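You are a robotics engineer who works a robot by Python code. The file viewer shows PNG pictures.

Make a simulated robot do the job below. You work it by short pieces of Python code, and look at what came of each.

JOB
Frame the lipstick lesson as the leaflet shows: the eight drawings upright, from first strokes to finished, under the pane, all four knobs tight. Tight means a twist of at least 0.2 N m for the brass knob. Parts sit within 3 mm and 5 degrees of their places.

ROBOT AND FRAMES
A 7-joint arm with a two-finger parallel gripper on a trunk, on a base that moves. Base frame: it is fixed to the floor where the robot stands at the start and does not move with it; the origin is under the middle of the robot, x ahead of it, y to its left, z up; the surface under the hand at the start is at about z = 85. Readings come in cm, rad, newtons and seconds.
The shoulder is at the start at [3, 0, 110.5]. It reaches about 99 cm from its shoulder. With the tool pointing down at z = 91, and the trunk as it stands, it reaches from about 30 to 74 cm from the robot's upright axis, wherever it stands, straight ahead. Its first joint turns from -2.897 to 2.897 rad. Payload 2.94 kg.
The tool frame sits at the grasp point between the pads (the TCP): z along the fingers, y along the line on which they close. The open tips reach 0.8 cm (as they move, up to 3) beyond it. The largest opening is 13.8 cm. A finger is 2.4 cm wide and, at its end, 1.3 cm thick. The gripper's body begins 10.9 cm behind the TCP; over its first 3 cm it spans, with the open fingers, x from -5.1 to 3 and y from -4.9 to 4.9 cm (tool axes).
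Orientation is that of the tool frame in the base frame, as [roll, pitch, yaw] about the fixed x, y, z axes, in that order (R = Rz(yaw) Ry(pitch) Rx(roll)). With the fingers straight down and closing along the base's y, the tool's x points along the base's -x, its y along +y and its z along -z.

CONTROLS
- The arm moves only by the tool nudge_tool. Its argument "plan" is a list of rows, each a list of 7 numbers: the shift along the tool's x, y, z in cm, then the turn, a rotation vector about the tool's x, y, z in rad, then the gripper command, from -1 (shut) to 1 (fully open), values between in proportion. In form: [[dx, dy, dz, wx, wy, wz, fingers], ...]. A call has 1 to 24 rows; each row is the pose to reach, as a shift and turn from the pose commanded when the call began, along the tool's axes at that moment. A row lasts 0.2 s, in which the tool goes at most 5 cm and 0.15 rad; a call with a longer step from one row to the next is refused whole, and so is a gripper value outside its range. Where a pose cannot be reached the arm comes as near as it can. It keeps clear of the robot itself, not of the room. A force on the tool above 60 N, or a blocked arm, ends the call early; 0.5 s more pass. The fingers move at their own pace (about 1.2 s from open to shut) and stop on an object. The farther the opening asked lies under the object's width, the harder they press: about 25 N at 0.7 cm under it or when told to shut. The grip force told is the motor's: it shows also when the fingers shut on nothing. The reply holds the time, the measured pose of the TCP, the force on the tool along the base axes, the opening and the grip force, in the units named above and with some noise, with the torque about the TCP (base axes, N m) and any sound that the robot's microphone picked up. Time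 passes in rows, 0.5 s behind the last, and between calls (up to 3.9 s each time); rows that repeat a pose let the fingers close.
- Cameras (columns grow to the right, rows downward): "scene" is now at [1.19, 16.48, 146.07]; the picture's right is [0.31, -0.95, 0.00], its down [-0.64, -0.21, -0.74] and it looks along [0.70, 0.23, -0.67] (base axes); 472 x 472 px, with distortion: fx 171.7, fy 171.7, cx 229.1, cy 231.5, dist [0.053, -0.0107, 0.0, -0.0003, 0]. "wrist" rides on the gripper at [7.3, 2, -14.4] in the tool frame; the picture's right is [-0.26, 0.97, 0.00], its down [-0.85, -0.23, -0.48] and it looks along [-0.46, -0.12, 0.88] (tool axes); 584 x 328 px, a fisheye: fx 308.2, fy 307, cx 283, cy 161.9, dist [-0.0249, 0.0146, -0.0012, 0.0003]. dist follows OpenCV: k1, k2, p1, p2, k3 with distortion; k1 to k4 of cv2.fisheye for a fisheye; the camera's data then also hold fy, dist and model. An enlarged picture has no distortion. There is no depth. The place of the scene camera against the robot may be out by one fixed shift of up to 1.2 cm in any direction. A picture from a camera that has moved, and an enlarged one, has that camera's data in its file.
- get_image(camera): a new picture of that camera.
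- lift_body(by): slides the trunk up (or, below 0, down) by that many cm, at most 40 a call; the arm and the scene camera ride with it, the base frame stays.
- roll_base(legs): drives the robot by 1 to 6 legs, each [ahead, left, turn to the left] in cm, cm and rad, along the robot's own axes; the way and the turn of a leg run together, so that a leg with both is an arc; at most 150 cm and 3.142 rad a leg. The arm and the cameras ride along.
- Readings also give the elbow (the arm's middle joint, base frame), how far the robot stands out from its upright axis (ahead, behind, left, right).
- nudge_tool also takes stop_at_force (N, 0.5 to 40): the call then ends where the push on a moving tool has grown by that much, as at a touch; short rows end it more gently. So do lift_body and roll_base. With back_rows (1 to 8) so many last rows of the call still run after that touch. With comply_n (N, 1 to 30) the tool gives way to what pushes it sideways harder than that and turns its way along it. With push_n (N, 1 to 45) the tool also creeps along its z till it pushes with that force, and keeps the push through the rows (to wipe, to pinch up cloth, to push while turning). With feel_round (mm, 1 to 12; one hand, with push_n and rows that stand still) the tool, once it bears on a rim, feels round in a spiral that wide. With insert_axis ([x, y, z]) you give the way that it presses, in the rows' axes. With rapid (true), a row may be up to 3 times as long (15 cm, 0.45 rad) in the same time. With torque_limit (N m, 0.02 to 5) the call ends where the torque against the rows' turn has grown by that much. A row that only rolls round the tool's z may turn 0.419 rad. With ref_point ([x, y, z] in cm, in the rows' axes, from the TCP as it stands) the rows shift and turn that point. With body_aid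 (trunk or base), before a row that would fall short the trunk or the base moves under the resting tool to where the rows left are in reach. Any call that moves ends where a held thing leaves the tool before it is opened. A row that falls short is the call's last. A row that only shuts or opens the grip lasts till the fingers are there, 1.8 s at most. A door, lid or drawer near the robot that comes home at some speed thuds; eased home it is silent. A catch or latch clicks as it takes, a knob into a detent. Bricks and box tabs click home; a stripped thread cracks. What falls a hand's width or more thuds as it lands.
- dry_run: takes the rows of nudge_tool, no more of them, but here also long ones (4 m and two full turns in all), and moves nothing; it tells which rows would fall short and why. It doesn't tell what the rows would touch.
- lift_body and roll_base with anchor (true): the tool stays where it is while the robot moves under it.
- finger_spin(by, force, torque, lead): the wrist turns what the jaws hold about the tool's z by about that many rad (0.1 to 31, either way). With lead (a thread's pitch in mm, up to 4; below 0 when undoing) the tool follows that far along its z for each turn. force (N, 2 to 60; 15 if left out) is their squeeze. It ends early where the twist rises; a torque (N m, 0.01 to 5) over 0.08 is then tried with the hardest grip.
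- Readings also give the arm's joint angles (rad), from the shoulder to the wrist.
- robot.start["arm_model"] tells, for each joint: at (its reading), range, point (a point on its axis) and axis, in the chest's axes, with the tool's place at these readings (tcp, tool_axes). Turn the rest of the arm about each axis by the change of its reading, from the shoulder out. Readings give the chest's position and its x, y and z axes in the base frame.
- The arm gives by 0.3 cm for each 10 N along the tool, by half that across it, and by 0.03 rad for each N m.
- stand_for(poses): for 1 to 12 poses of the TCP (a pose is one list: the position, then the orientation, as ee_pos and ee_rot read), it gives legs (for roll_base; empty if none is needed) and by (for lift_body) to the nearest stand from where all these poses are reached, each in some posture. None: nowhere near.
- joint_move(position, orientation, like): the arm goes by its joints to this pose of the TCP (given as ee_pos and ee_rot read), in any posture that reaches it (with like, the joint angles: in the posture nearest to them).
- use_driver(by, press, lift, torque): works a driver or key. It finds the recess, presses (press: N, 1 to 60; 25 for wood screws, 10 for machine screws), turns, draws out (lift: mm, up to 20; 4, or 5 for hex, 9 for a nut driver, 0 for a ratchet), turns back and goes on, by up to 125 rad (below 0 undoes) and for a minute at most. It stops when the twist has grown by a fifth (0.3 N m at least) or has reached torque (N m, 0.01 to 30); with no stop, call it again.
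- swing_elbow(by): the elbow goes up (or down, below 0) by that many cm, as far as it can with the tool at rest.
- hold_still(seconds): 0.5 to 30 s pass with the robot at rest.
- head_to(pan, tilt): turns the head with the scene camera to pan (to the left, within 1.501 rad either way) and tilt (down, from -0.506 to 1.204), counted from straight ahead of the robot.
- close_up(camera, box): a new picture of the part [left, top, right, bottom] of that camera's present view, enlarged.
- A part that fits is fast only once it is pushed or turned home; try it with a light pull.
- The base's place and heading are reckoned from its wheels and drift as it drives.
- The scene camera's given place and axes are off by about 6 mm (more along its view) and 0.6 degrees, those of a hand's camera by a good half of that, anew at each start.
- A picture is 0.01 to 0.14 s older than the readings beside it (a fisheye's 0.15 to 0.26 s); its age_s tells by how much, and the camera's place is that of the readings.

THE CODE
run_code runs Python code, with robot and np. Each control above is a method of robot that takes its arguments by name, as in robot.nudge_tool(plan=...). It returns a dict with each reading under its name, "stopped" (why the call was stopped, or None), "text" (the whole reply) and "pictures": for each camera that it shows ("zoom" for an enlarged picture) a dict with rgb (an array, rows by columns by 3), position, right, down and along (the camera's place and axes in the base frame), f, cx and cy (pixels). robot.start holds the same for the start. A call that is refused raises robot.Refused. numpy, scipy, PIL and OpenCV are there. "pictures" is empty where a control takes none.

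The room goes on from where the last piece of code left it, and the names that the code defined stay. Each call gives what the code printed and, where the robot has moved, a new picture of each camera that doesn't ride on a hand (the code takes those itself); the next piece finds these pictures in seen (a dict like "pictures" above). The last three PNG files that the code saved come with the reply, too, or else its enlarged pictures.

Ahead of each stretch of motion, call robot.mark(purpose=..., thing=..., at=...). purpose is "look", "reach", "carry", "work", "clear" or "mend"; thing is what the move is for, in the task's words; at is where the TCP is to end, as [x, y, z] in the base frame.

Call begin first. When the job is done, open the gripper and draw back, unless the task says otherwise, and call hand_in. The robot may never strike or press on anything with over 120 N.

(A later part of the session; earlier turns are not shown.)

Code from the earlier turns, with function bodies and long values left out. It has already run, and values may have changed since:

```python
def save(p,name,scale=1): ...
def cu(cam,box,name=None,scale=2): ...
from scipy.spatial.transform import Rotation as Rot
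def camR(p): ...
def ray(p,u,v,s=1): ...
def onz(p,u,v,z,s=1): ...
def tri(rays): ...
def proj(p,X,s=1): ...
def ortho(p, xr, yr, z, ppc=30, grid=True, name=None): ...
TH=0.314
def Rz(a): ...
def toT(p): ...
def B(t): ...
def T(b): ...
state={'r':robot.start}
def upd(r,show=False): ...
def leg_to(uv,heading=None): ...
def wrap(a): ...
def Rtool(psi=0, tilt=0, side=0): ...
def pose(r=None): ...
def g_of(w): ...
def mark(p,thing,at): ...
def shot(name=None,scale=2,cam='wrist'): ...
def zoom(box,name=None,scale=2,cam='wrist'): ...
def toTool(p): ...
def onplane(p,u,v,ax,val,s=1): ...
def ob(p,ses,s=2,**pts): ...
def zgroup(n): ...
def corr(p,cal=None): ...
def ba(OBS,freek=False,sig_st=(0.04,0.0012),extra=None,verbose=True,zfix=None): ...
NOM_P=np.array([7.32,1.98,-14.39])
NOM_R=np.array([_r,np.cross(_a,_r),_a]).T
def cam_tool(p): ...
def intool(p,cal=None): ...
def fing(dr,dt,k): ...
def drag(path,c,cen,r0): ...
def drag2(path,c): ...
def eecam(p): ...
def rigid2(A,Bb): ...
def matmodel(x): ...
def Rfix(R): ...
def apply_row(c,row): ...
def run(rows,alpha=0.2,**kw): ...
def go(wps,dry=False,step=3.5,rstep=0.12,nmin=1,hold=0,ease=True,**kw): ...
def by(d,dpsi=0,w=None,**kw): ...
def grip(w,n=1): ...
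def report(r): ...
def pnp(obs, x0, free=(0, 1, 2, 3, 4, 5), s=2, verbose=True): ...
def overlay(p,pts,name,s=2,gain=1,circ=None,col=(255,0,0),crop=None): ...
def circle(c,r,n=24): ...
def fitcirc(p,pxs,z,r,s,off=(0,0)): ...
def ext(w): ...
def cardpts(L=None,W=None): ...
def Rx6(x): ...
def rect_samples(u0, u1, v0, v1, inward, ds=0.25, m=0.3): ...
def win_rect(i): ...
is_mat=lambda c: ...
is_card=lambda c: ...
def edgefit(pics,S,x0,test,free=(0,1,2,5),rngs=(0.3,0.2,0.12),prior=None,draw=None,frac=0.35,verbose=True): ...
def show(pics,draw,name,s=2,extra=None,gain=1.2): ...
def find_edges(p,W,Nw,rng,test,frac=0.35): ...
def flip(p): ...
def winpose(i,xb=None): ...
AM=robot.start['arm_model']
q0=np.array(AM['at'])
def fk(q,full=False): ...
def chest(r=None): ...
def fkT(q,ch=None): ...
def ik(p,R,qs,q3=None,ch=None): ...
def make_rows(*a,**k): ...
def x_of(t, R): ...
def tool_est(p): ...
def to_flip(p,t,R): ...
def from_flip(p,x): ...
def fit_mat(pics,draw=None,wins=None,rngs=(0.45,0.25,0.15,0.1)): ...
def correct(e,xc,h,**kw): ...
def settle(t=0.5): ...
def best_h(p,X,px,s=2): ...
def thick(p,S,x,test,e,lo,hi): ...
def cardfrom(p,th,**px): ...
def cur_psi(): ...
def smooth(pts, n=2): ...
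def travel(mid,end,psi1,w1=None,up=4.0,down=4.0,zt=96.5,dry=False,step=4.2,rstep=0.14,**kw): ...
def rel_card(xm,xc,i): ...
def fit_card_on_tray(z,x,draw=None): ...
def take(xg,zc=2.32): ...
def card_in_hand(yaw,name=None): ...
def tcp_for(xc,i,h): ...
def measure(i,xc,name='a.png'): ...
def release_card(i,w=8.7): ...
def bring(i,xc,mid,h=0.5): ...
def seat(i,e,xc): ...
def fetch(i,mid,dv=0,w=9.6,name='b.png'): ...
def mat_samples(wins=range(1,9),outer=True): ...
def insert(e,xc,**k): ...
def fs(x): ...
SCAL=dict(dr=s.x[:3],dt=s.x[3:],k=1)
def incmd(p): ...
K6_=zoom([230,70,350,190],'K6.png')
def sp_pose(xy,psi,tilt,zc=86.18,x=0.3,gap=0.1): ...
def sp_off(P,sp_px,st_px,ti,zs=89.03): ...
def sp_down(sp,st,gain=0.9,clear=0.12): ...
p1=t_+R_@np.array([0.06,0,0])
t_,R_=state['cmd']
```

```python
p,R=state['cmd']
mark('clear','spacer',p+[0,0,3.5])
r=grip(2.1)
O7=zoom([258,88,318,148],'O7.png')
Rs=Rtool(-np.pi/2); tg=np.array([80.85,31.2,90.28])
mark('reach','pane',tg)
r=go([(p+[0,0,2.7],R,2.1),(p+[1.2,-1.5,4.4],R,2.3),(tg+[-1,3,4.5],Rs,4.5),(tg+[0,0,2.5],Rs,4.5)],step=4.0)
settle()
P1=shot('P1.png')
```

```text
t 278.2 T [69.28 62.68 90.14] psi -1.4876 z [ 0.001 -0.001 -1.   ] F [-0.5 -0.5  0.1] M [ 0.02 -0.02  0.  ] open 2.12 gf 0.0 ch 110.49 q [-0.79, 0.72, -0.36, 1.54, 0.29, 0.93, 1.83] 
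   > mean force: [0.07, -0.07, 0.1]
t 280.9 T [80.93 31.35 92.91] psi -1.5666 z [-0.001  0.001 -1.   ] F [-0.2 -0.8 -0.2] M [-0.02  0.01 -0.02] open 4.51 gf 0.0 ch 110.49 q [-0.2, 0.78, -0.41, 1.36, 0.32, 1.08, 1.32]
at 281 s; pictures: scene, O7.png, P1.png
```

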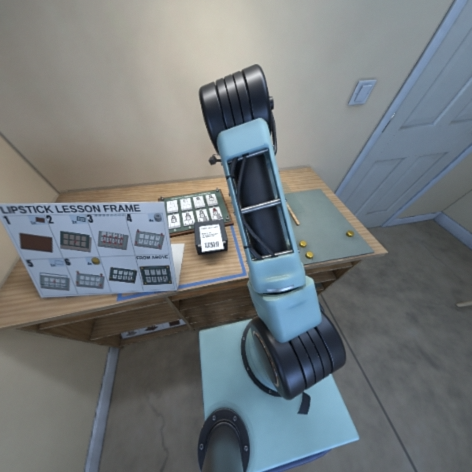

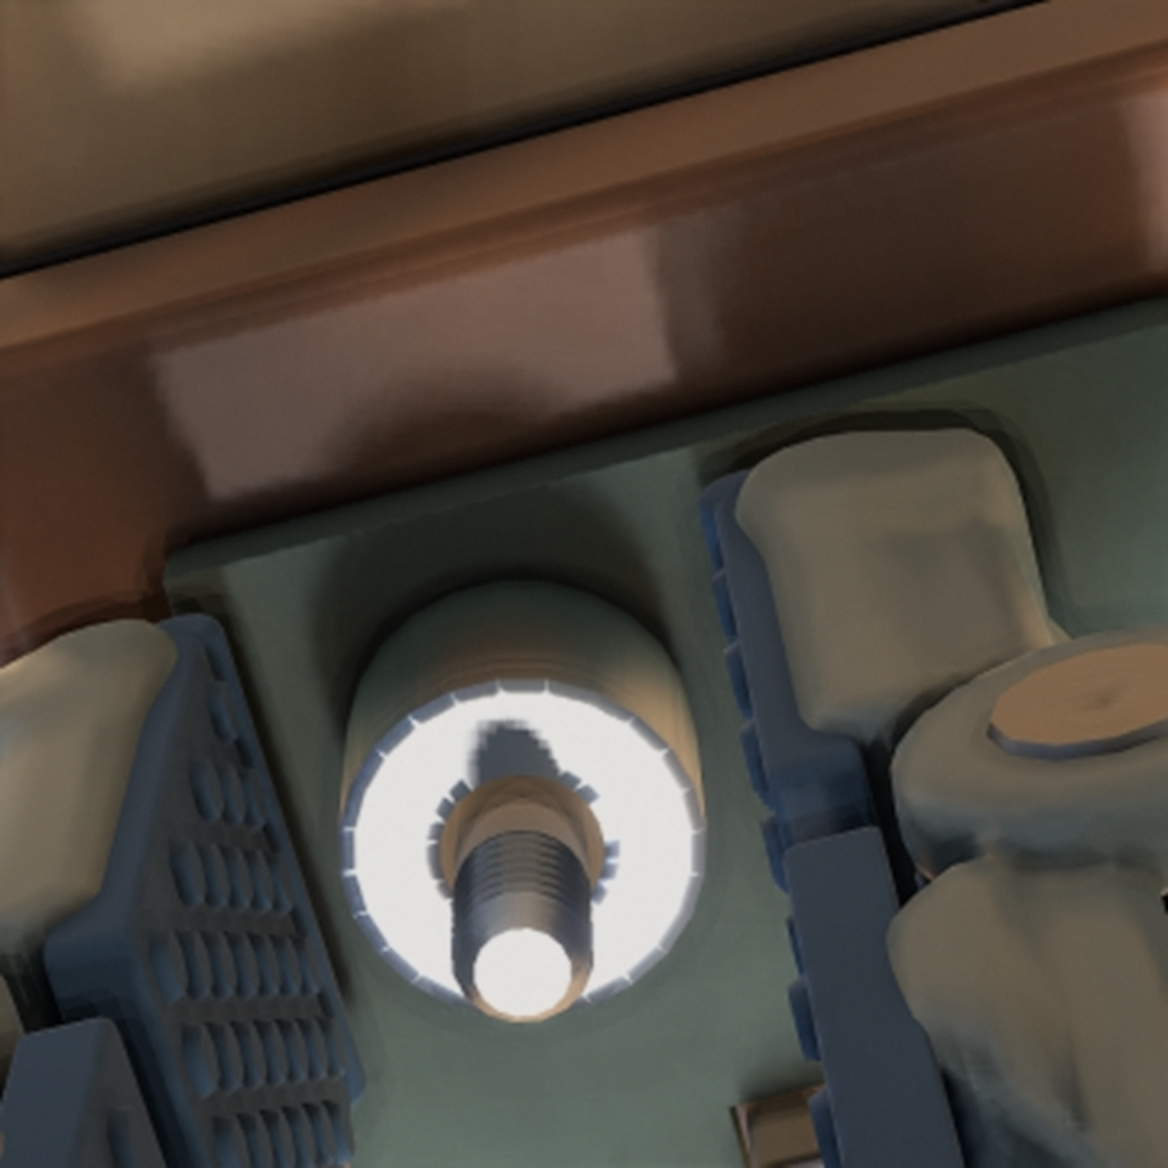

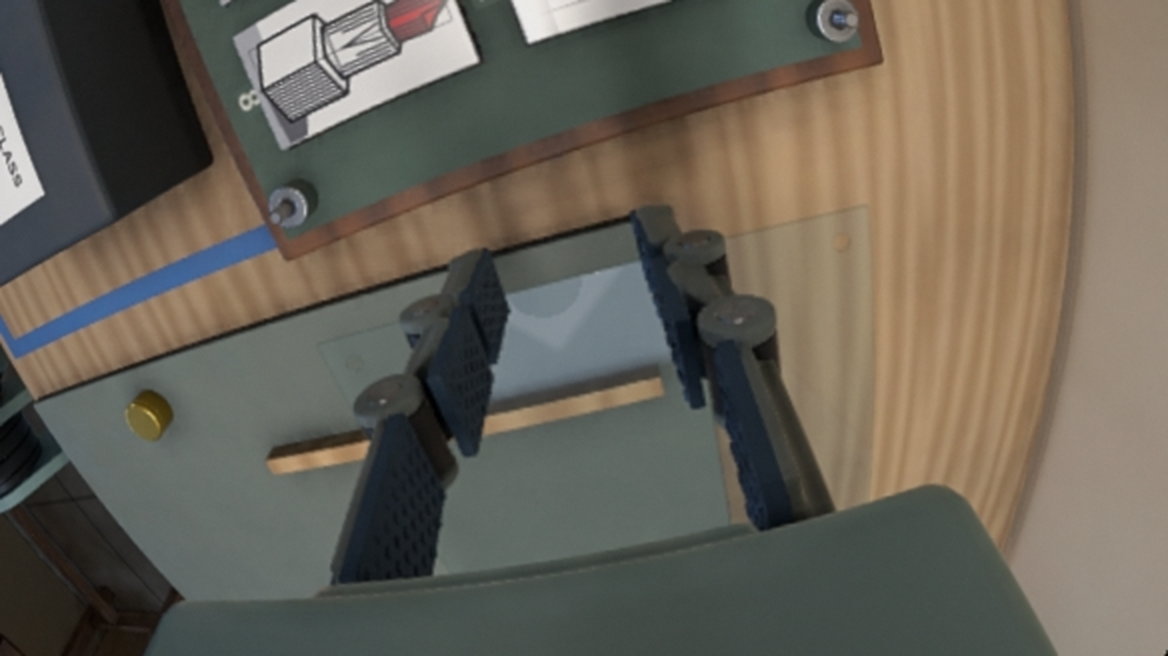

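```python
P2=zoom([145,155,205,215],'P2.png')
P3=zoom([390,85,450,145],'P3.png')
P4=zoom([290,160,350,220],'P4.png')
```

```text
at 281 s; pictures: P2.png, P3.png, P4.png
```

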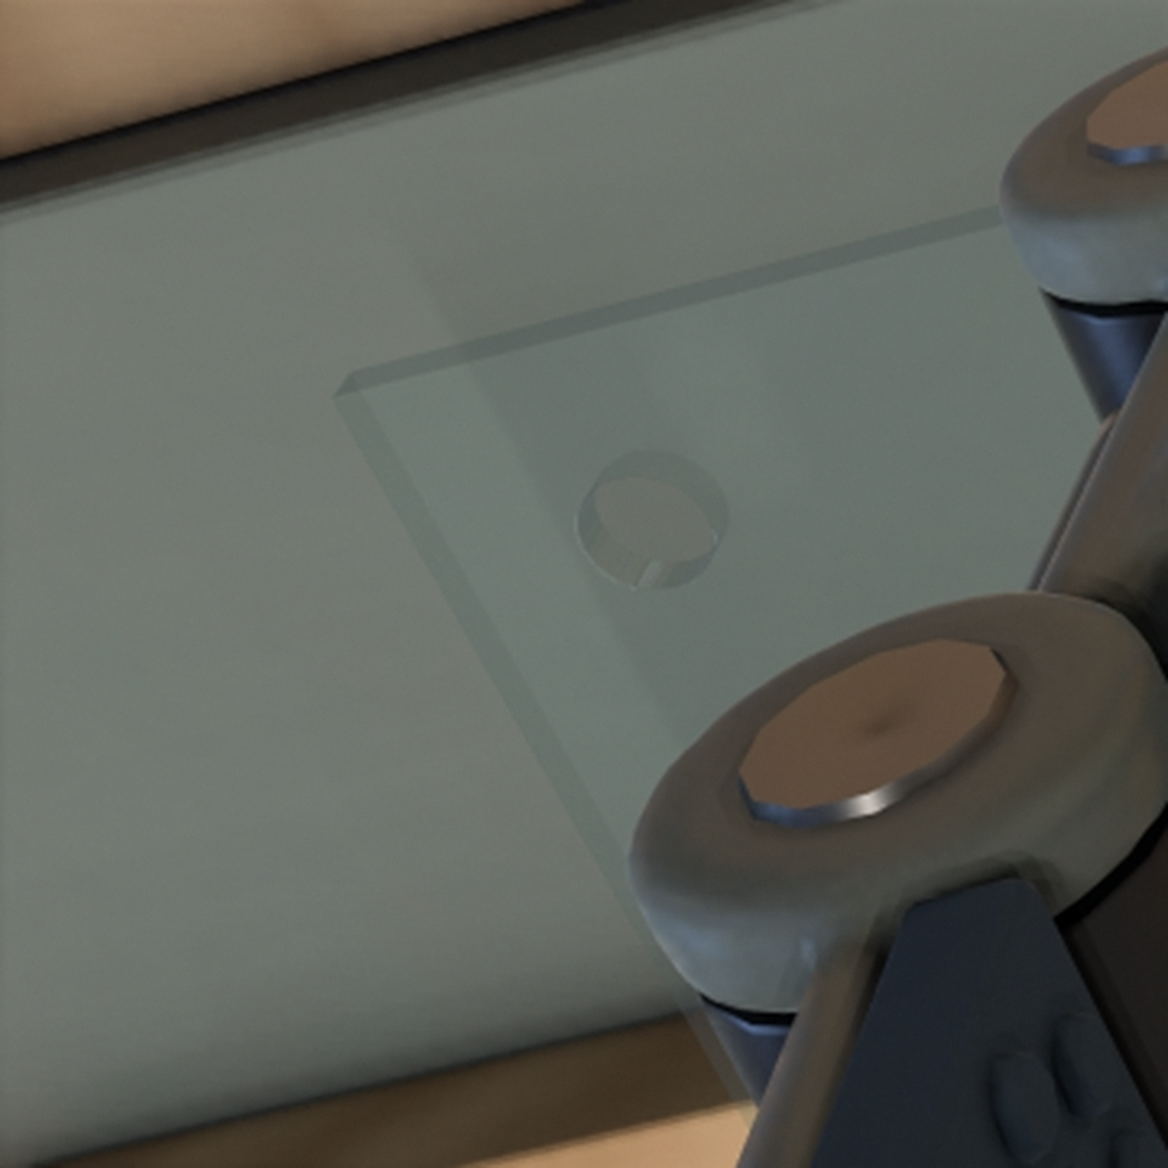

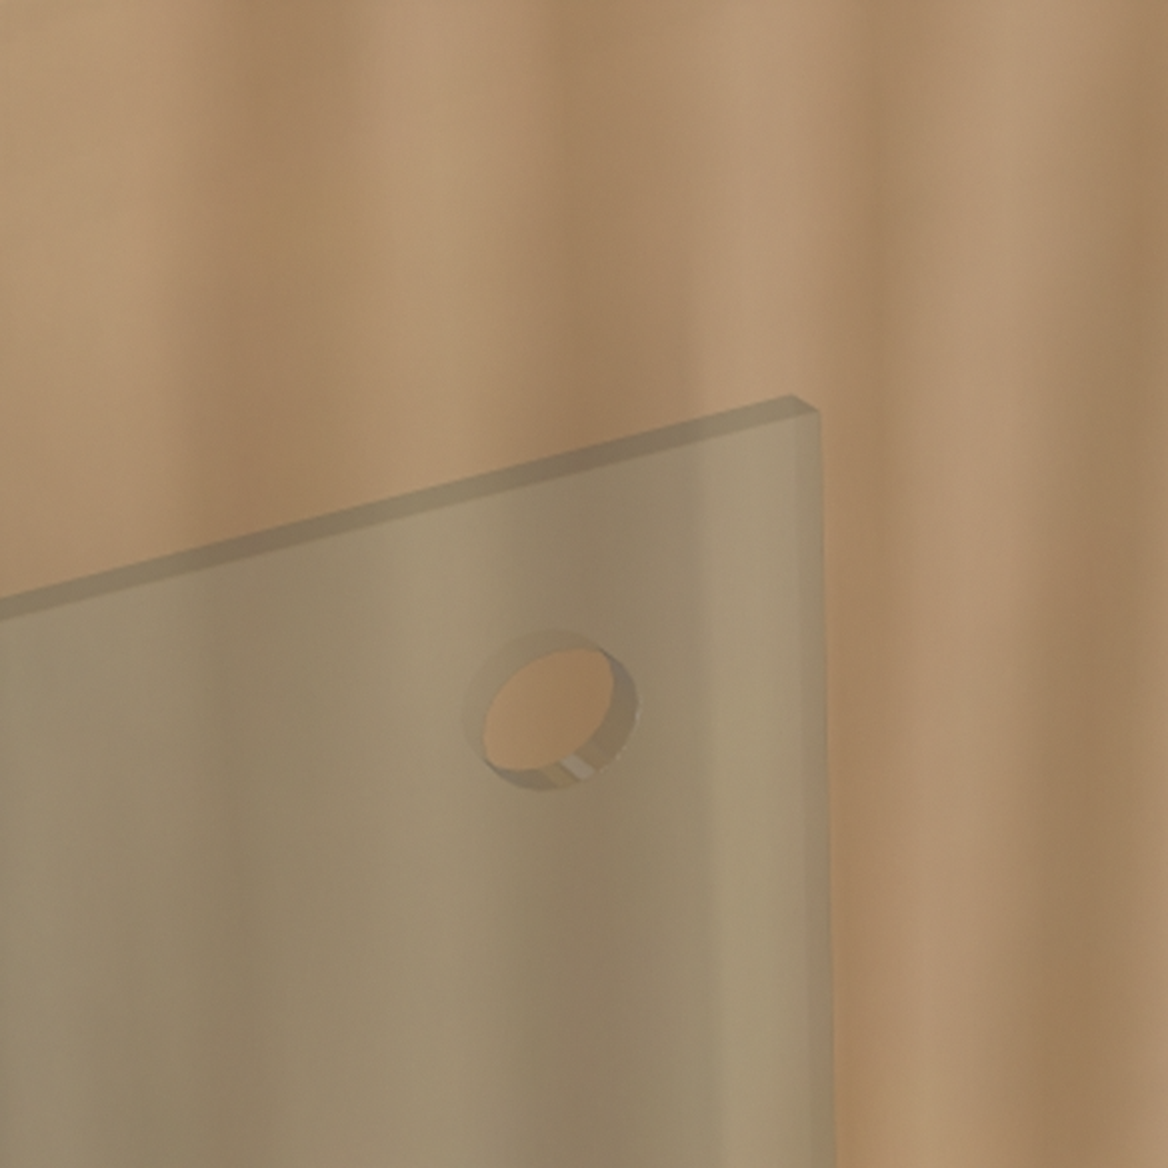

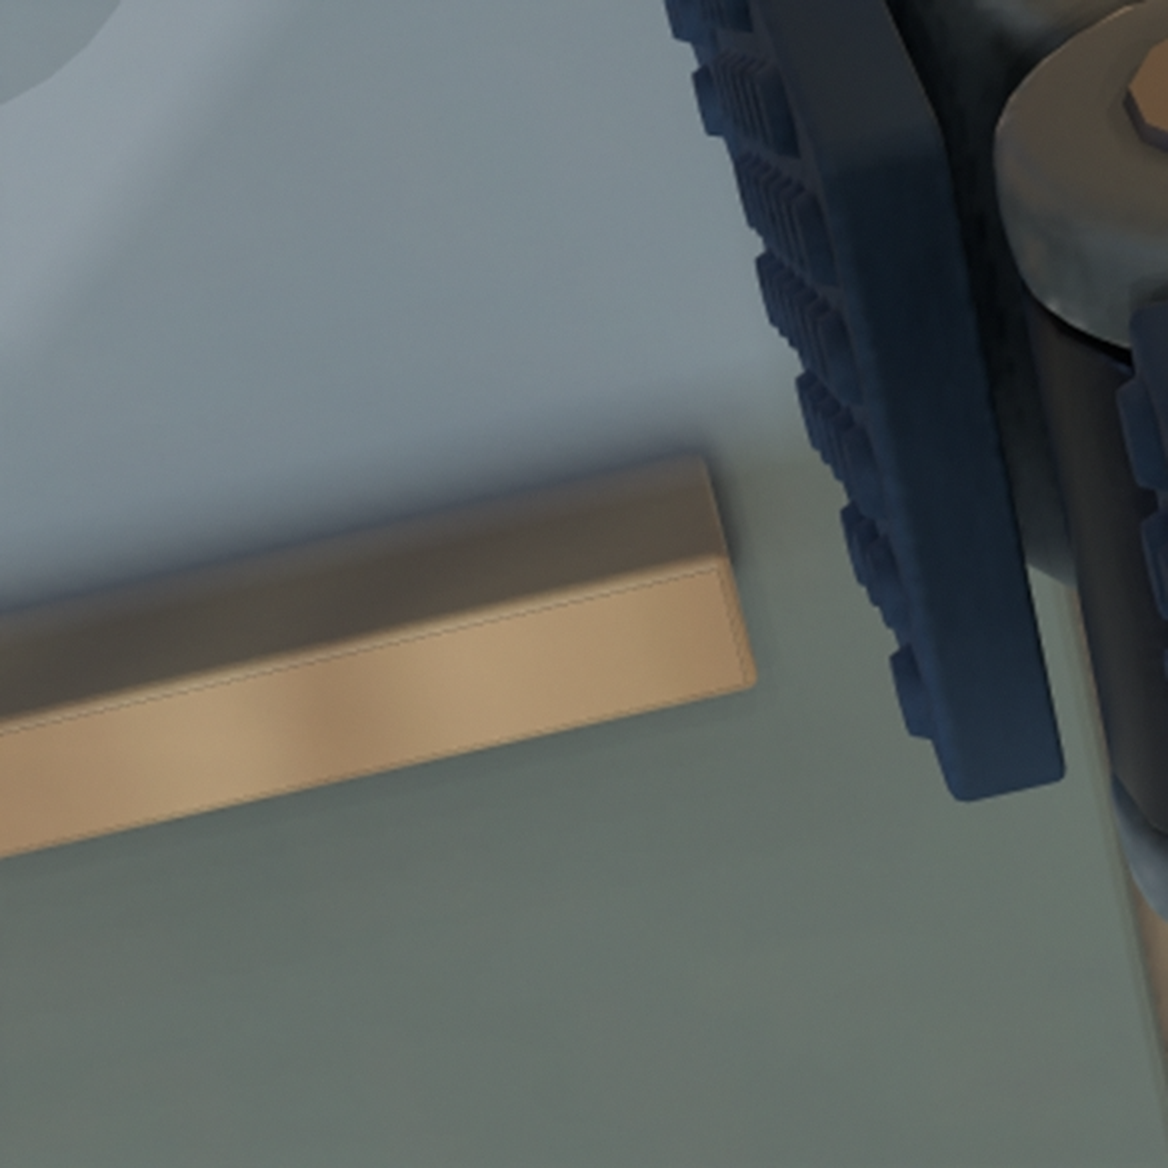

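```python
c2,c3,c4=incmd(P2),incmd(P3),incmd(P4)
for z in (87.1,87.2,87.3,87.4):
    a=onz(c2,645,531,z,2); b=onz(c3,561,719,z,2); print(z,a,b,np.linalg.norm(a-b))
zt=87.3
A=onz(c2,333,397,zt,2); Bc=onz(c3,820,411,zt,2); print('corners',A,Bc,np.linalg.norm(A-Bc))
for th in (0.25,0.3,0.35): print(th,onz(c2,352,371,zt-th,2)-A,onz(c3,794,394,zt-th,2)-Bc)
print('hole d',np.linalg.norm(onz(c3,484,735,zt,2)-onz(c3,639,703,zt,2)))
for z in (86.9,87.0,87.1): print(z,[onz(c4,*q,z,2)[:2].round(2) for q in ((726,553),(757,685),(0,718),(0,858))])
print(onz(c4,703,455,85.58,2))
c1_=incmd(P1); print([onz(c1_,*q,87.0,2).round(2) for q in ((266,462),(273,473))])
ha=onz(c2,645,531,zt,2); hb=onz(c3,561,719,zt,2)
overlay(c3,[circle(hb,0.4),circle(hb-[0,0,0.3],0.4)],'o.png',crop=(400,300,900,850));
print(state['cmd'][0])
```

```text
87.1 [70.79  28.115 87.1  ] [91.069 28.335 87.1  ] 20.279381687034174
87.2 [70.849 28.165 87.2  ] [91.029 28.384 87.2  ] 20.181595259700025
87.3 [70.907 28.216 87.3  ] [90.989 28.434 87.3  ] 20.08380883236592
87.4 [70.965 28.266 87.4  ] [90.949 28.483 87.4  ] 19.98602240503179
corners [69.624 29.463 87.3  ] [92.247 29.714 87.3  ] 22.624318772464804
0.25 [ 0.018  0.014 -0.25 ] [-0.006  0.012 -0.25 ]
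0.3 [-0.014 -0.008 -0.3  ] [ 0.016 -0.009 -0.3  ]
0.35 [-0.045 -0.03  -0.35 ] [ 0.039 -0.031 -0.35 ]
hole d 0.7505821000288826
86.9 [array([82.93, 24.18]), array([82.93, 23.23]), array([78.59, 24.15]), array([78.32, 23.16])]
87.0 [array([82.93, 24.25]), array([82.93, 23.3 ]), array([78.61, 24.22]), array([78.34, 23.24])]
87.1 [array([82.92, 24.32]), array([82.93, 23.37]), array([78.63, 24.29]), array([78.36, 23.31])]
[82.932 24.005 85.58 ]
[array([63.31, 23.98, 87.  ]), array([63.3 , 23.24, 87.  ])]
[80.866 31.229 92.806]
at 281 s; pictures: o.png
```

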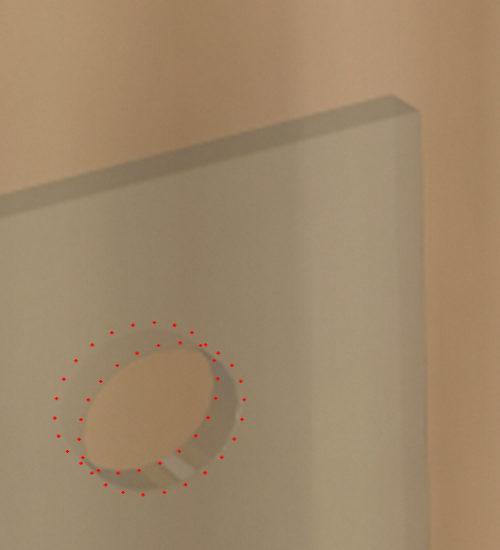

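```python
P5=zoom([115,75,175,135],'P5.png')
P6=zoom([388,0,448,60],'P6.png')
P7=zoom([120,200,180,260],'P7.png')
```

```text
at 281 s; pictures: P5.png, P6.png, P7.png
```

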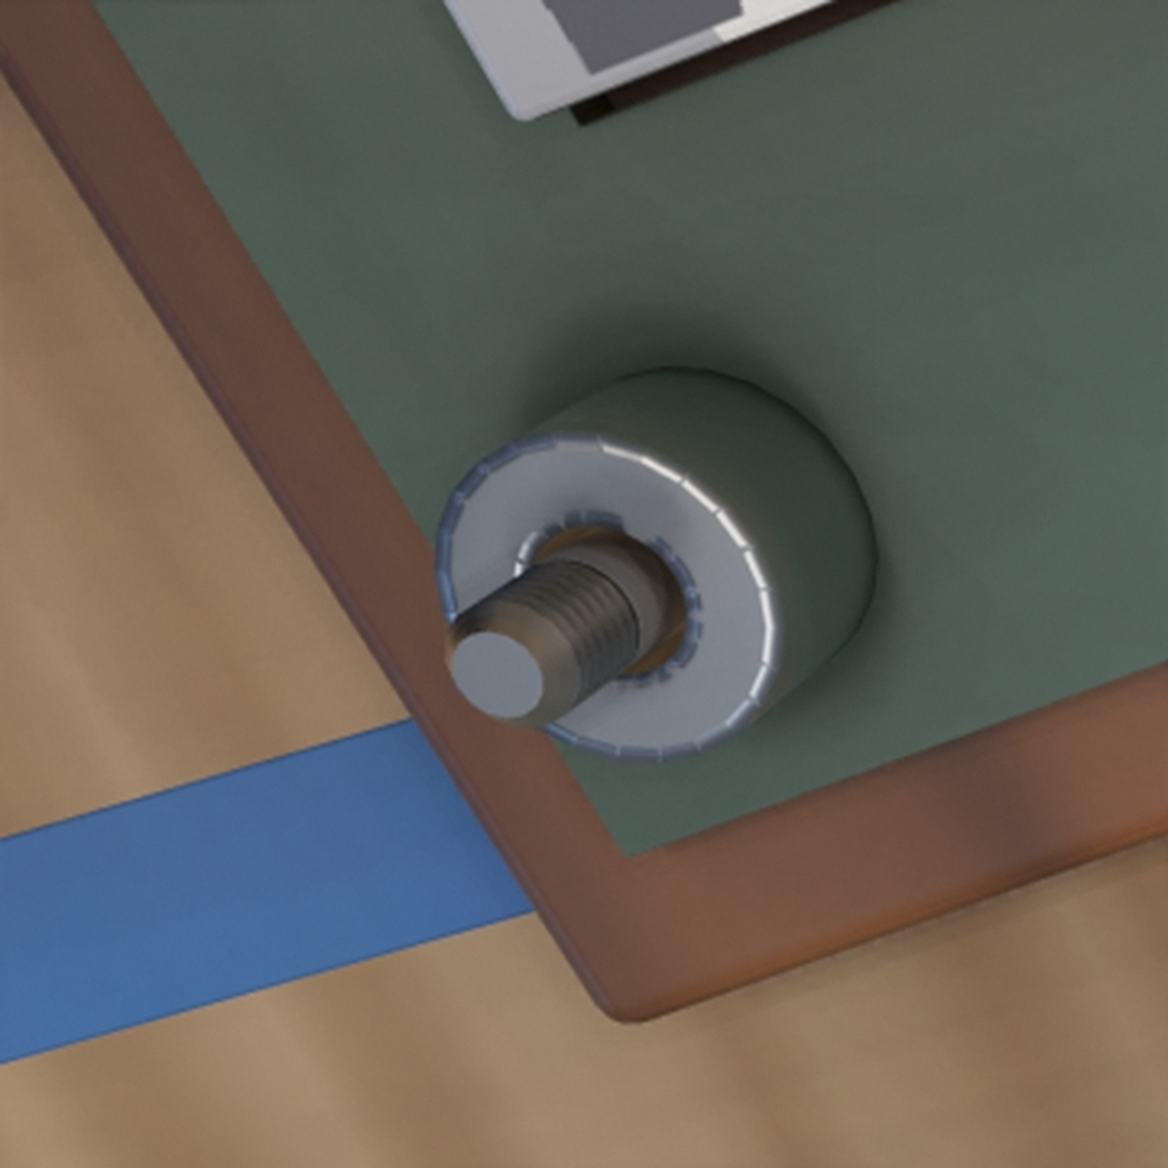

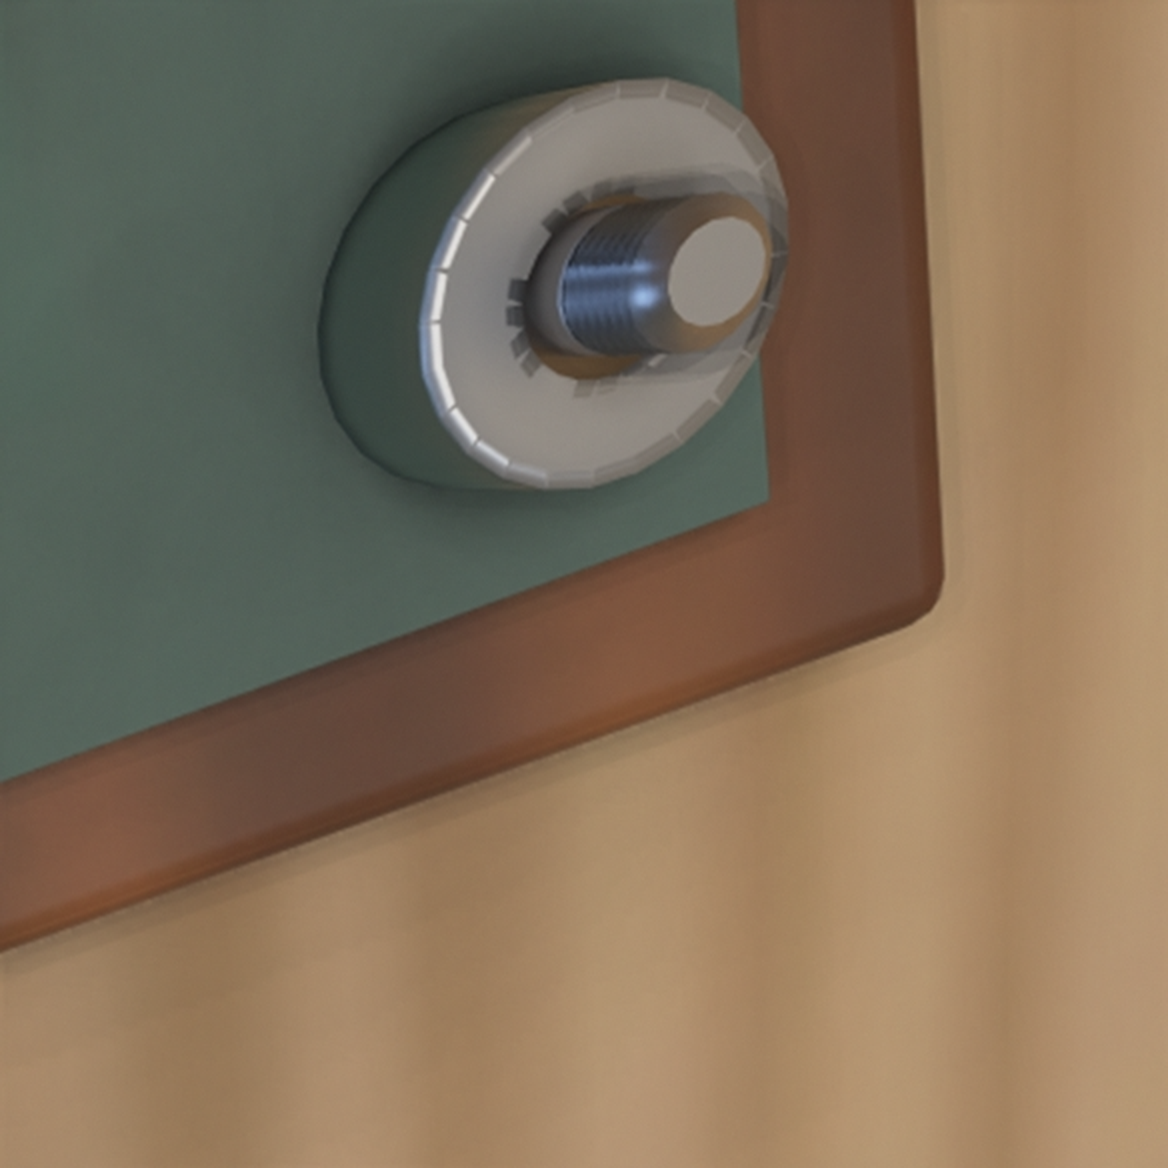

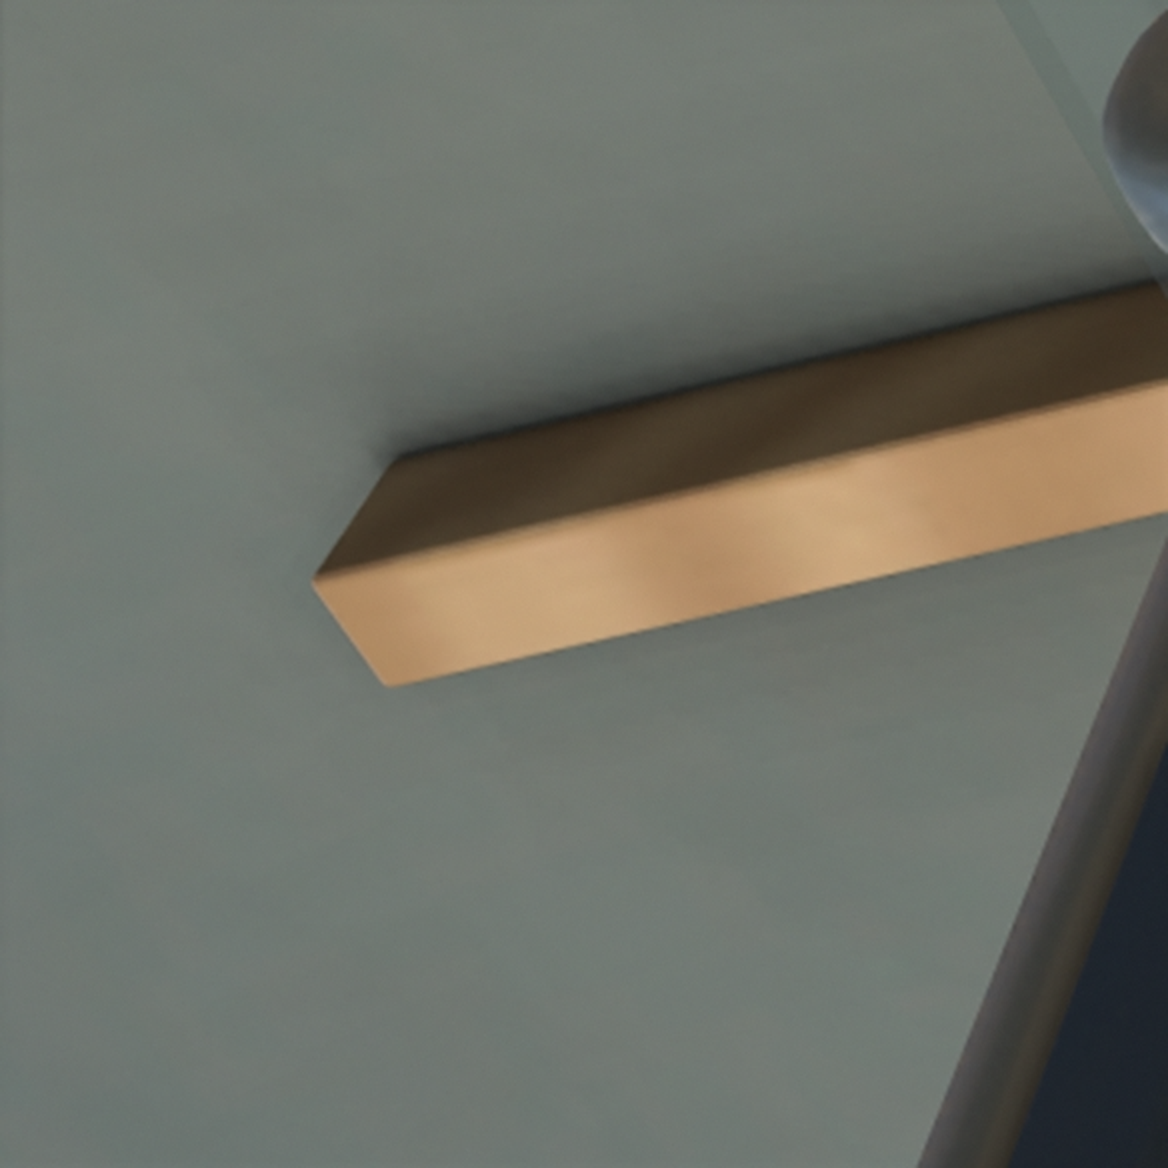

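```python
c5,c6,c7=incmd(P5),incmd(P6),incmd(P7)
for z in (88.8,88.9,89.0,89.1):
    a=onz(c5,497,675,z,2); b=onz(c6,718,271,z,2); print(z,a,b,np.linalg.norm(a-b))
for z in (86.5,86.67):
    a=onz(c5,624,857,z,2); b=onz(c6,769,501,z,2); print('mat',z,a,b,np.linalg.norm(a-b))
bt=onz(c7,398,457,85.58,2); print('strip bottom',bt)
for z in (86.6,86.7,86.8,86.9): print(z,onz(c7,313,579,z,2),onz(c7,387,688,z,2))
for z in (86.98,):
    print(onz(c2,333,397,z,2),onz(c3,820,411,z,2),onz(c2,645,531,z,2),onz(c3,561,719,z,2))
```

```text
88.8 [71.315 35.346 88.8  ] [91.79  36.915 88.8  ] 20.534553137608714
88.9 [71.376 35.363 88.9  ] [91.743 36.923 88.9  ] 20.42669476900073
89.0 [71.436 35.38  89.   ] [91.695 36.932 89.   ] 20.318836400392776
89.1 [71.496 35.397 89.1  ] [91.648 36.941 89.1  ] 20.210978031784805
mat 86.5 [70.072 33.91  86.5  ] [93.11  35.644 86.5  ] 23.102699419427612
mat 86.67 [70.174 33.947 86.67 ] [93.028 35.668 86.67 ] 22.918643860487787
strip bottom [63.091 23.83  85.58 ]
86.6 [62.955 23.734 86.6  ] [62.941 22.767 86.6  ]
86.7 [63.049 23.804 86.7  ] [63.035 22.841 86.7  ]
86.8 [63.142 23.874 86.8  ] [63.129 22.916 86.8  ]
86.9 [63.236 23.944 86.9  ] [63.222 22.99  86.9  ]
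[69.418 29.321 86.98 ] [92.393 29.576 86.98 ] [70.721 28.054 86.98 ] [91.116 28.276 86.98 ]
at 281 s; pictures: none, as the robot has not moved
```

```python
def intl(P):
    q=dict(P); q['position']=NOM_P.copy(); q['right'],q['down'],q['along']=NOM_R.T; return corr(q)
q=intl(K6_)
def atx(q,u,v,x):
    o,d=ray(q,u,v,2); return o+d*(x-o[0])/d[0]
for x in (1.2,1.3):
  print('x',x)
  for nm,(u,v) in dict(padtip=(590,440),tipin=(640,408),tipout=(770,402),tipside=(800,450),neck=(815,530),j1c=(840,585),j1out=(996,595),j1in=(702,630),j1front=(900,530),j1back=(800,710),pad1end=(625,625),pad2start=(632,680),pad2end=(680,990),j2c=(958,940),j2out=(1164,960),j2in=(780,1000),j2front=(1040,862),link1=(1000,640),link2=(1043,860)).items():
    print(nm,atx(q,u,v,x).round(2))
q=intl(P1)
for nm,(u,v) in dict(palmL=(170,605),palmR=(940,485),palmR2=(975,505)).items():
    o,d=ray(q,u,v,2); print(nm,o+d*(-10.9-o[2])/d[2])
S=shot('S.png',cam='scene')
```

```text
x 1.2
padtip [1.2  0.77 2.73]
tipin [1.2  1.12 3.1 ]
tipout [1.2  1.96 2.57]
tipside [1.2  2.07 1.58]
neck [1.2  2.04 0.27]
j1c [ 1.2   2.1  -0.59]
j1out [ 1.2   2.86 -1.22]
j1in [ 1.2   1.32 -0.74]
j1front [ 1.2   2.49 -0.04]
j1back [ 1.2   1.75 -2.01]
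pad1end [ 1.2   0.9  -0.41]
pad2start [ 1.2   0.91 -1.16]
pad2end [ 1.2   1.01 -4.45]
j2c [ 1.2   2.2  -4.57]
j2out [ 1.2   2.97 -5.09]
j2in [ 1.2   1.43 -4.72]
j2front [ 1.2   2.63 -4.08]
link1 [ 1.2   2.8  -1.77]
link2 [ 1.2   2.64 -4.07]
x 1.3
padtip [1.3  0.79 2.44]
tipin [1.3  1.13 2.8 ]
tipout [1.3  1.96 2.28]
tipside [1.3  2.06 1.31]
neck [1.3  2.04 0.02]
j1c [ 1.3   2.09 -0.83]
j1out [ 1.3   2.85 -1.44]
j1in [ 1.3   1.33 -0.97]
j1front [ 1.3   2.48 -0.29]
j1back [ 1.3   1.75 -2.22]
pad1end [ 1.3   0.92 -0.65]
pad2start [ 1.3   0.93 -1.39]
pad2end [ 1.3   1.02 -4.62]
j2c [ 1.3   2.2  -4.74]
j2out [ 1.3   2.95 -5.25]
j2in [ 1.3   1.43 -4.89]
j2front [ 1.3   2.62 -4.26]
link1 [ 1.3   2.79 -1.98]
link2 [ 1.3   2.63 -4.25]
palmL [  2.166  -5.478 -10.9  ]
palmR [  2.19    4.773 -10.9  ]
palmR2 [  1.586   5.37  -10.9  ]
at 281 s; pictures: S.png
```

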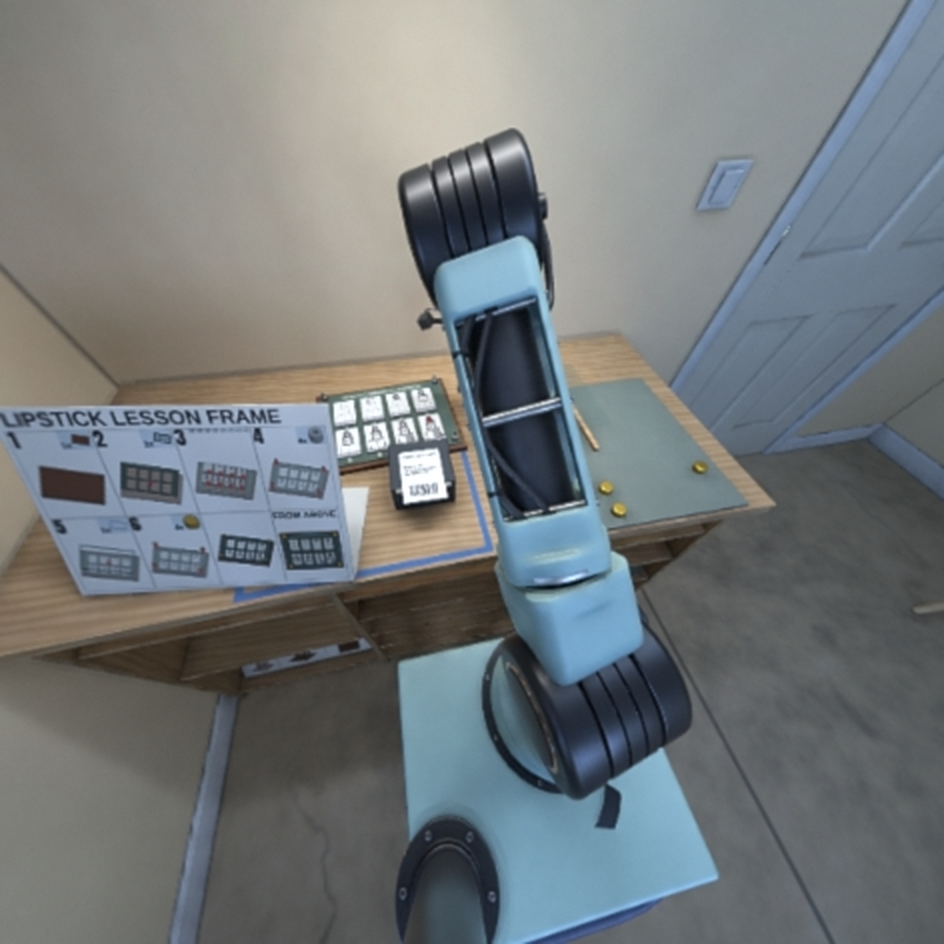

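```python
print(AM['range']); print(np.round(AM['point'],1)); print(np.round(AM['axis'],2)); print(AM['tcp'],q0)
def Rside(beta,yaw=0): return Rtool(yaw,0,-(np.pi/2-beta))
print(Rside(0.21).round(2))
def eul(R): return Rot.from_matrix(Rz(TH)@R).as_euler('xyz').tolist()
poses=[([81.1,-11.5,89.9],Rside(0.21,0.01)),([81.1,-6.3,89.9],Rside(0.21,0.01)),([81.1,-6.3,99],Rside(0.12,0.01)),([81.6,35.1,95],Rside(0.12,0.079)),([81.6,35.1,91.4],Rside(0.12,0.079))]
r=robot.stand_for(poses=[[float(v) for v in B(p)]+eul(R) for p,R in poses]); print(r['text'] if r else r)
```

```text
[[-2.86234, 2.86234], [-1.46608, 2.05949], [-2.56563, 2.56563], [0.03491, 2.56563], [-2.86234, 2.86234], [-2.00713, 2.00713], [-3.00197, 3.00197]]
[[  3.    0.  -14. ]
 [  3.    0.    0. ]
 [  3.6   0.3  10.8]
 [  7.8   2.8  35.7]
 [ 17.7   8.9  37.3]
 [ 37.7  21.2  33.6]
 [ 37.7  21.2  26.6]]
[[ 0.    0.   -1.  ]
 [-0.47  0.88  0.  ]
 [ 0.05  0.03  1.  ]
 [-0.52  0.85  0.  ]
 [ 0.84  0.52 -0.16]
 [-0.52  0.85  0.  ]
 [ 0.    0.   -1.  ]]
[37.71, 21.17, 6.35] [-0.486  0.06   0.065  1.671 -0.004  1.411  0.551]
[[-1.    0.    0.  ]
 [ 0.    0.21  0.98]
 [ 0.    0.98 -0.21]]
legs: [[37.5, -90.0, 0.0], [0.0, 0.0, 0.262]]
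by: -10.0
at 281 s; pictures: scene
```

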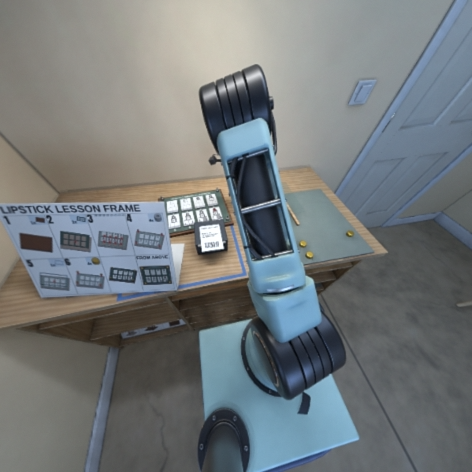

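```python
c0_,C0_=chest(); print(c0_,C0_.round(3))
qn=np.array(state['r']['joint angles'])
for vb in (-8,-14,-20):
    ch=(c0_+[0,vb-34,0],C0_); print('vb',vb)
    for q3 in (0.0,-0.6,0.6):
        q=np.array([0.3,1.2,q3,0.9,-1.2,1.4,0.5]); out=[]
        for p,R in poses:
            q,e=ik(np.array(p),R,q,q3=q3,ch=ch); pts=fkT(q,ch)[2]
            out.append((np.round(q,2).tolist(),round(e,2),pts[3].round(0).tolist()))
        print(' q3',q3)
        for o in (out[0],out[1],out[4]): print('   ',o)
```

```text
[ 19.14   33.654 110.49 ] [[ 1.    -0.012  0.   ]
 [ 0.012  1.     0.   ]
 [ 0.     0.     1.   ]]
vb -8
 q3 0.0
    ([0.48, 1.39, 0.0, 0.81, 1.11, 1.81, -0.74], np.float64(0.0), [54.0, -25.0, 113.0])
    ([0.41, 1.32, 0.0, 0.98, 1.14, 1.72, -0.8], np.float64(0.0), [55.0, -22.0, 116.0])
    ([-0.25, 1.33, 0.0, 0.99, 1.61, 1.36, -0.74], np.float64(0.0), [57.0, 1.0, 116.0])
 q3 -0.6
    ([0.25, 1.46, -0.6, 0.81, 1.66, 2.05, -0.79], np.float64(0.0), [57.0, -19.0, 112.0])
    ([0.13, 1.4, -0.6, 0.98, 1.67, 2.0, -0.85], np.float64(0.0), [58.0, -15.0, 114.0])
    ([-0.53, 1.41, -0.6, 0.99, 2.14, 1.63, -0.65], np.float64(0.0), [54.0, 8.0, 113.0])
 q3 0.6
    ([0.7, 1.46, 0.6, 0.81, 0.57, 1.63, -0.58], np.float64(0.0), [51.0, -30.0, 112.0])
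    ([0.68, 1.4, 0.6, 0.98, 0.61, 1.5, -0.62], np.float64(0.0), [52.0, -29.0, 114.0])
    ([0.03, 1.41, 0.6, 0.99, 1.04, 1.07, -0.66], np.float64(0.0), [58.0, -7.0, 113.0])
vb -14
 q3 0.0
    ([0.39, 1.31, 0.0, 1.0, 1.15, 1.71, -0.81], np.float64(0.0), [55.0, -28.0, 117.0])
    ([0.32, 1.26, 0.0, 1.12, 1.2, 1.63, -0.85], np.float64(0.0), [56.0, -25.0, 118.0])
    ([-0.34, 1.39, 0.0, 0.85, 1.65, 1.28, -0.66], np.float64(0.0), [56.0, -2.0, 114.0])
 q3 -0.6
    ([0.12, 1.39, -0.6, 1.0, 1.67, 2.0, -0.86], np.float64(0.0), [58.0, -20.0, 114.0])
    ([0.01, 1.35, -0.6, 1.12, 1.7, 1.95, -0.89], np.float64(0.0), [58.0, -16.0, 116.0])
    ([-0.58, 1.46, -0.6, 0.85, 2.19, 1.52, -0.58], np.float64(0.0), [53.0, 4.0, 112.0])
 q3 0.6
    ([0.67, 1.39, 0.6, 1.0, 0.62, 1.48, -0.62], np.float64(0.0), [52.0, -35.0, 114.0])
    ([0.62, 1.35, 0.6, 1.12, 0.67, 1.37, -0.66], np.float64(0.0), [52.0, -33.0, 116.0])
    ([-0.1, 1.46, 0.6, 0.85, 1.06, 1.04, -0.6], np.float64(0.0), [58.0, -8.0, 112.0])
vb -20
 q3 0.0
    ([0.3, 1.25, 0.0, 1.13, 1.21, 1.62, -0.85], np.float64(0.0), [56.0, -30.0, 119.0])
    ([0.22, 1.22, 0.0, 1.21, 1.27, 1.55, -0.87], np.float64(0.0), [56.0, -28.0, 120.0])
    ([-0.42, 1.49, 0.0, 0.62, 1.65, 1.21, -0.54], np.float64(0.0), [55.0, -5.0, 110.0])
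 q3 -0.6
    ([-0.01, 1.34, -0.6, 1.13, 1.71, 1.94, -0.89], np.float64(0.0), [58.0, -22.0, 116.0])
    ([-0.11, 1.32, -0.6, 1.21, 1.76, 1.89, -0.89], np.float64(0.0), [58.0, -18.0, 117.0])
    ([-0.6, 1.55, -0.6, 0.62, 2.22, 1.38, -0.47], np.float64(0.0), [53.0, -1.0, 108.0])
 q3 0.6
    ([0.62, 1.34, 0.6, 1.13, 0.68, 1.36, -0.66], np.float64(0.0), [53.0, -39.0, 116.0])
    ([0.55, 1.32, 0.6, 1.21, 0.74, 1.27, -0.69], np.float64(0.0), [54.0, -37.0, 117.0])
    ([-0.25, 1.55, 0.6, 0.62, 1.04, 1.02, -0.49], np.float64(0.0), [57.0, -9.0, 108.0])
at 281 s; pictures: none, as the robot has not moved
```

```python
cs=corr(S,SCAL)
fp=[[u,v,0] for u in np.linspace(-10,44,28) for v in (-42,)]+[[u,v,0] for v in np.linspace(-42,10,27) for u in (-10,44)]
overlay(cs,[np.array(fp)],'o.png');
print(onz(cs,915,612,0,2))
```

```text
[  28.507 -137.347    0.   ]
at 281 s; pictures: o.png
```

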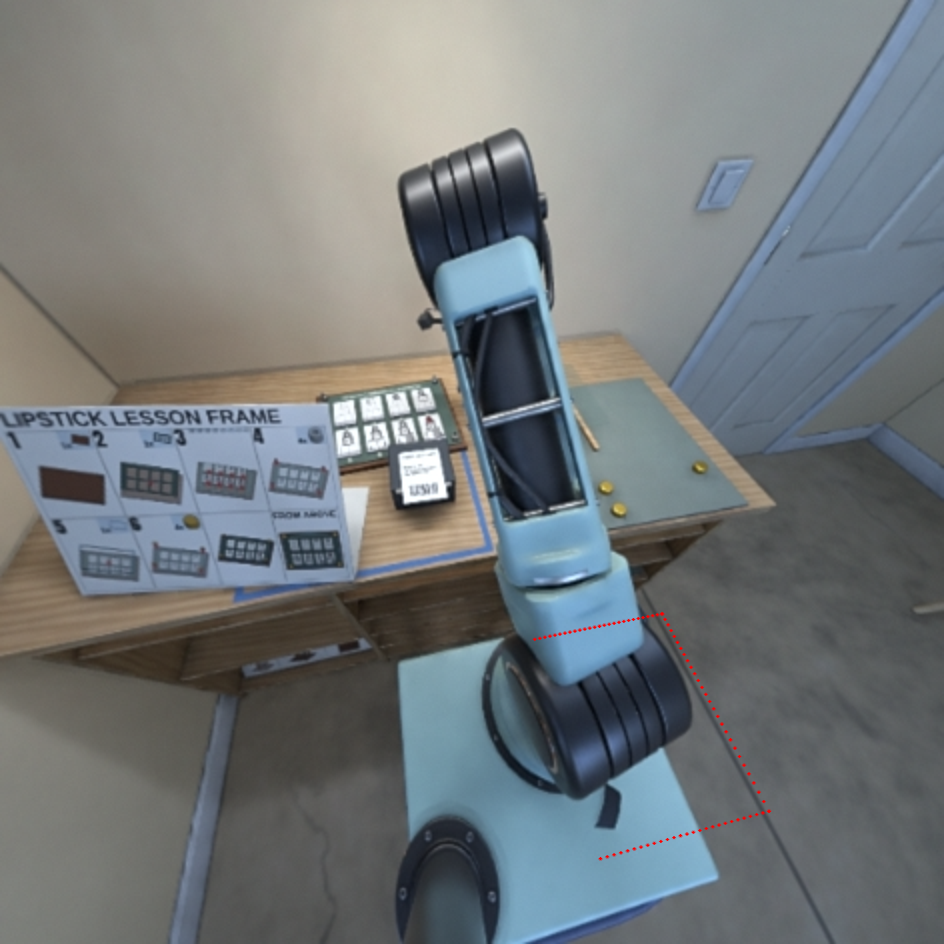

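```python
Rs=Rtool(-np.pi/2+0.008)
mark('reach','pane',[81.05,30.9,90.05])
r=go([([81.05,31.1,90.6],Rs,4.5),([81.05,30.9,90.05],Rs,4.5)],step=1.2)
mark('work','pane',[81.1,23.8,90.05])
r=go([([81.08,26.0,90.05],Rs)],step=0.5,ease=False,stop_at_force=4)
settle()
Q1=shot('Q1.png'); Q2=zoom([230,110,350,230],'Q2.png')
```

```text
t 282.6 T [80.91 30.88 89.97] psi -1.5696 z [-0.004 -0.002 -1.   ] F [-0.  -0.4 -0.7] M [ 0.03  0.01 -0.02] open 4.51 gf 0.1 ch 110.49 q [-0.19, 0.82, -0.4, 1.37, 0.34, 1.02, 1.31] 
t 283.8 T [81.03 30.16 90.11] psi -1.5696 z [-0.002 -0.002 -1.   ] F [ 0.3 -0.5  0.2] M [-0.    0.03 -0.04] open 4.51 gf 0.0 ch 110.49 q [-0.18, 0.82, -0.4, 1.37, 0.33, 1.02, 1.3] STOP
   > stopped in row 4: the force on the tool changed by as much as was asked; the commanded pose now lies on the row's line, as far along as the tool got
at 284 s; pictures: scene, Q1.png, Q2.png
```

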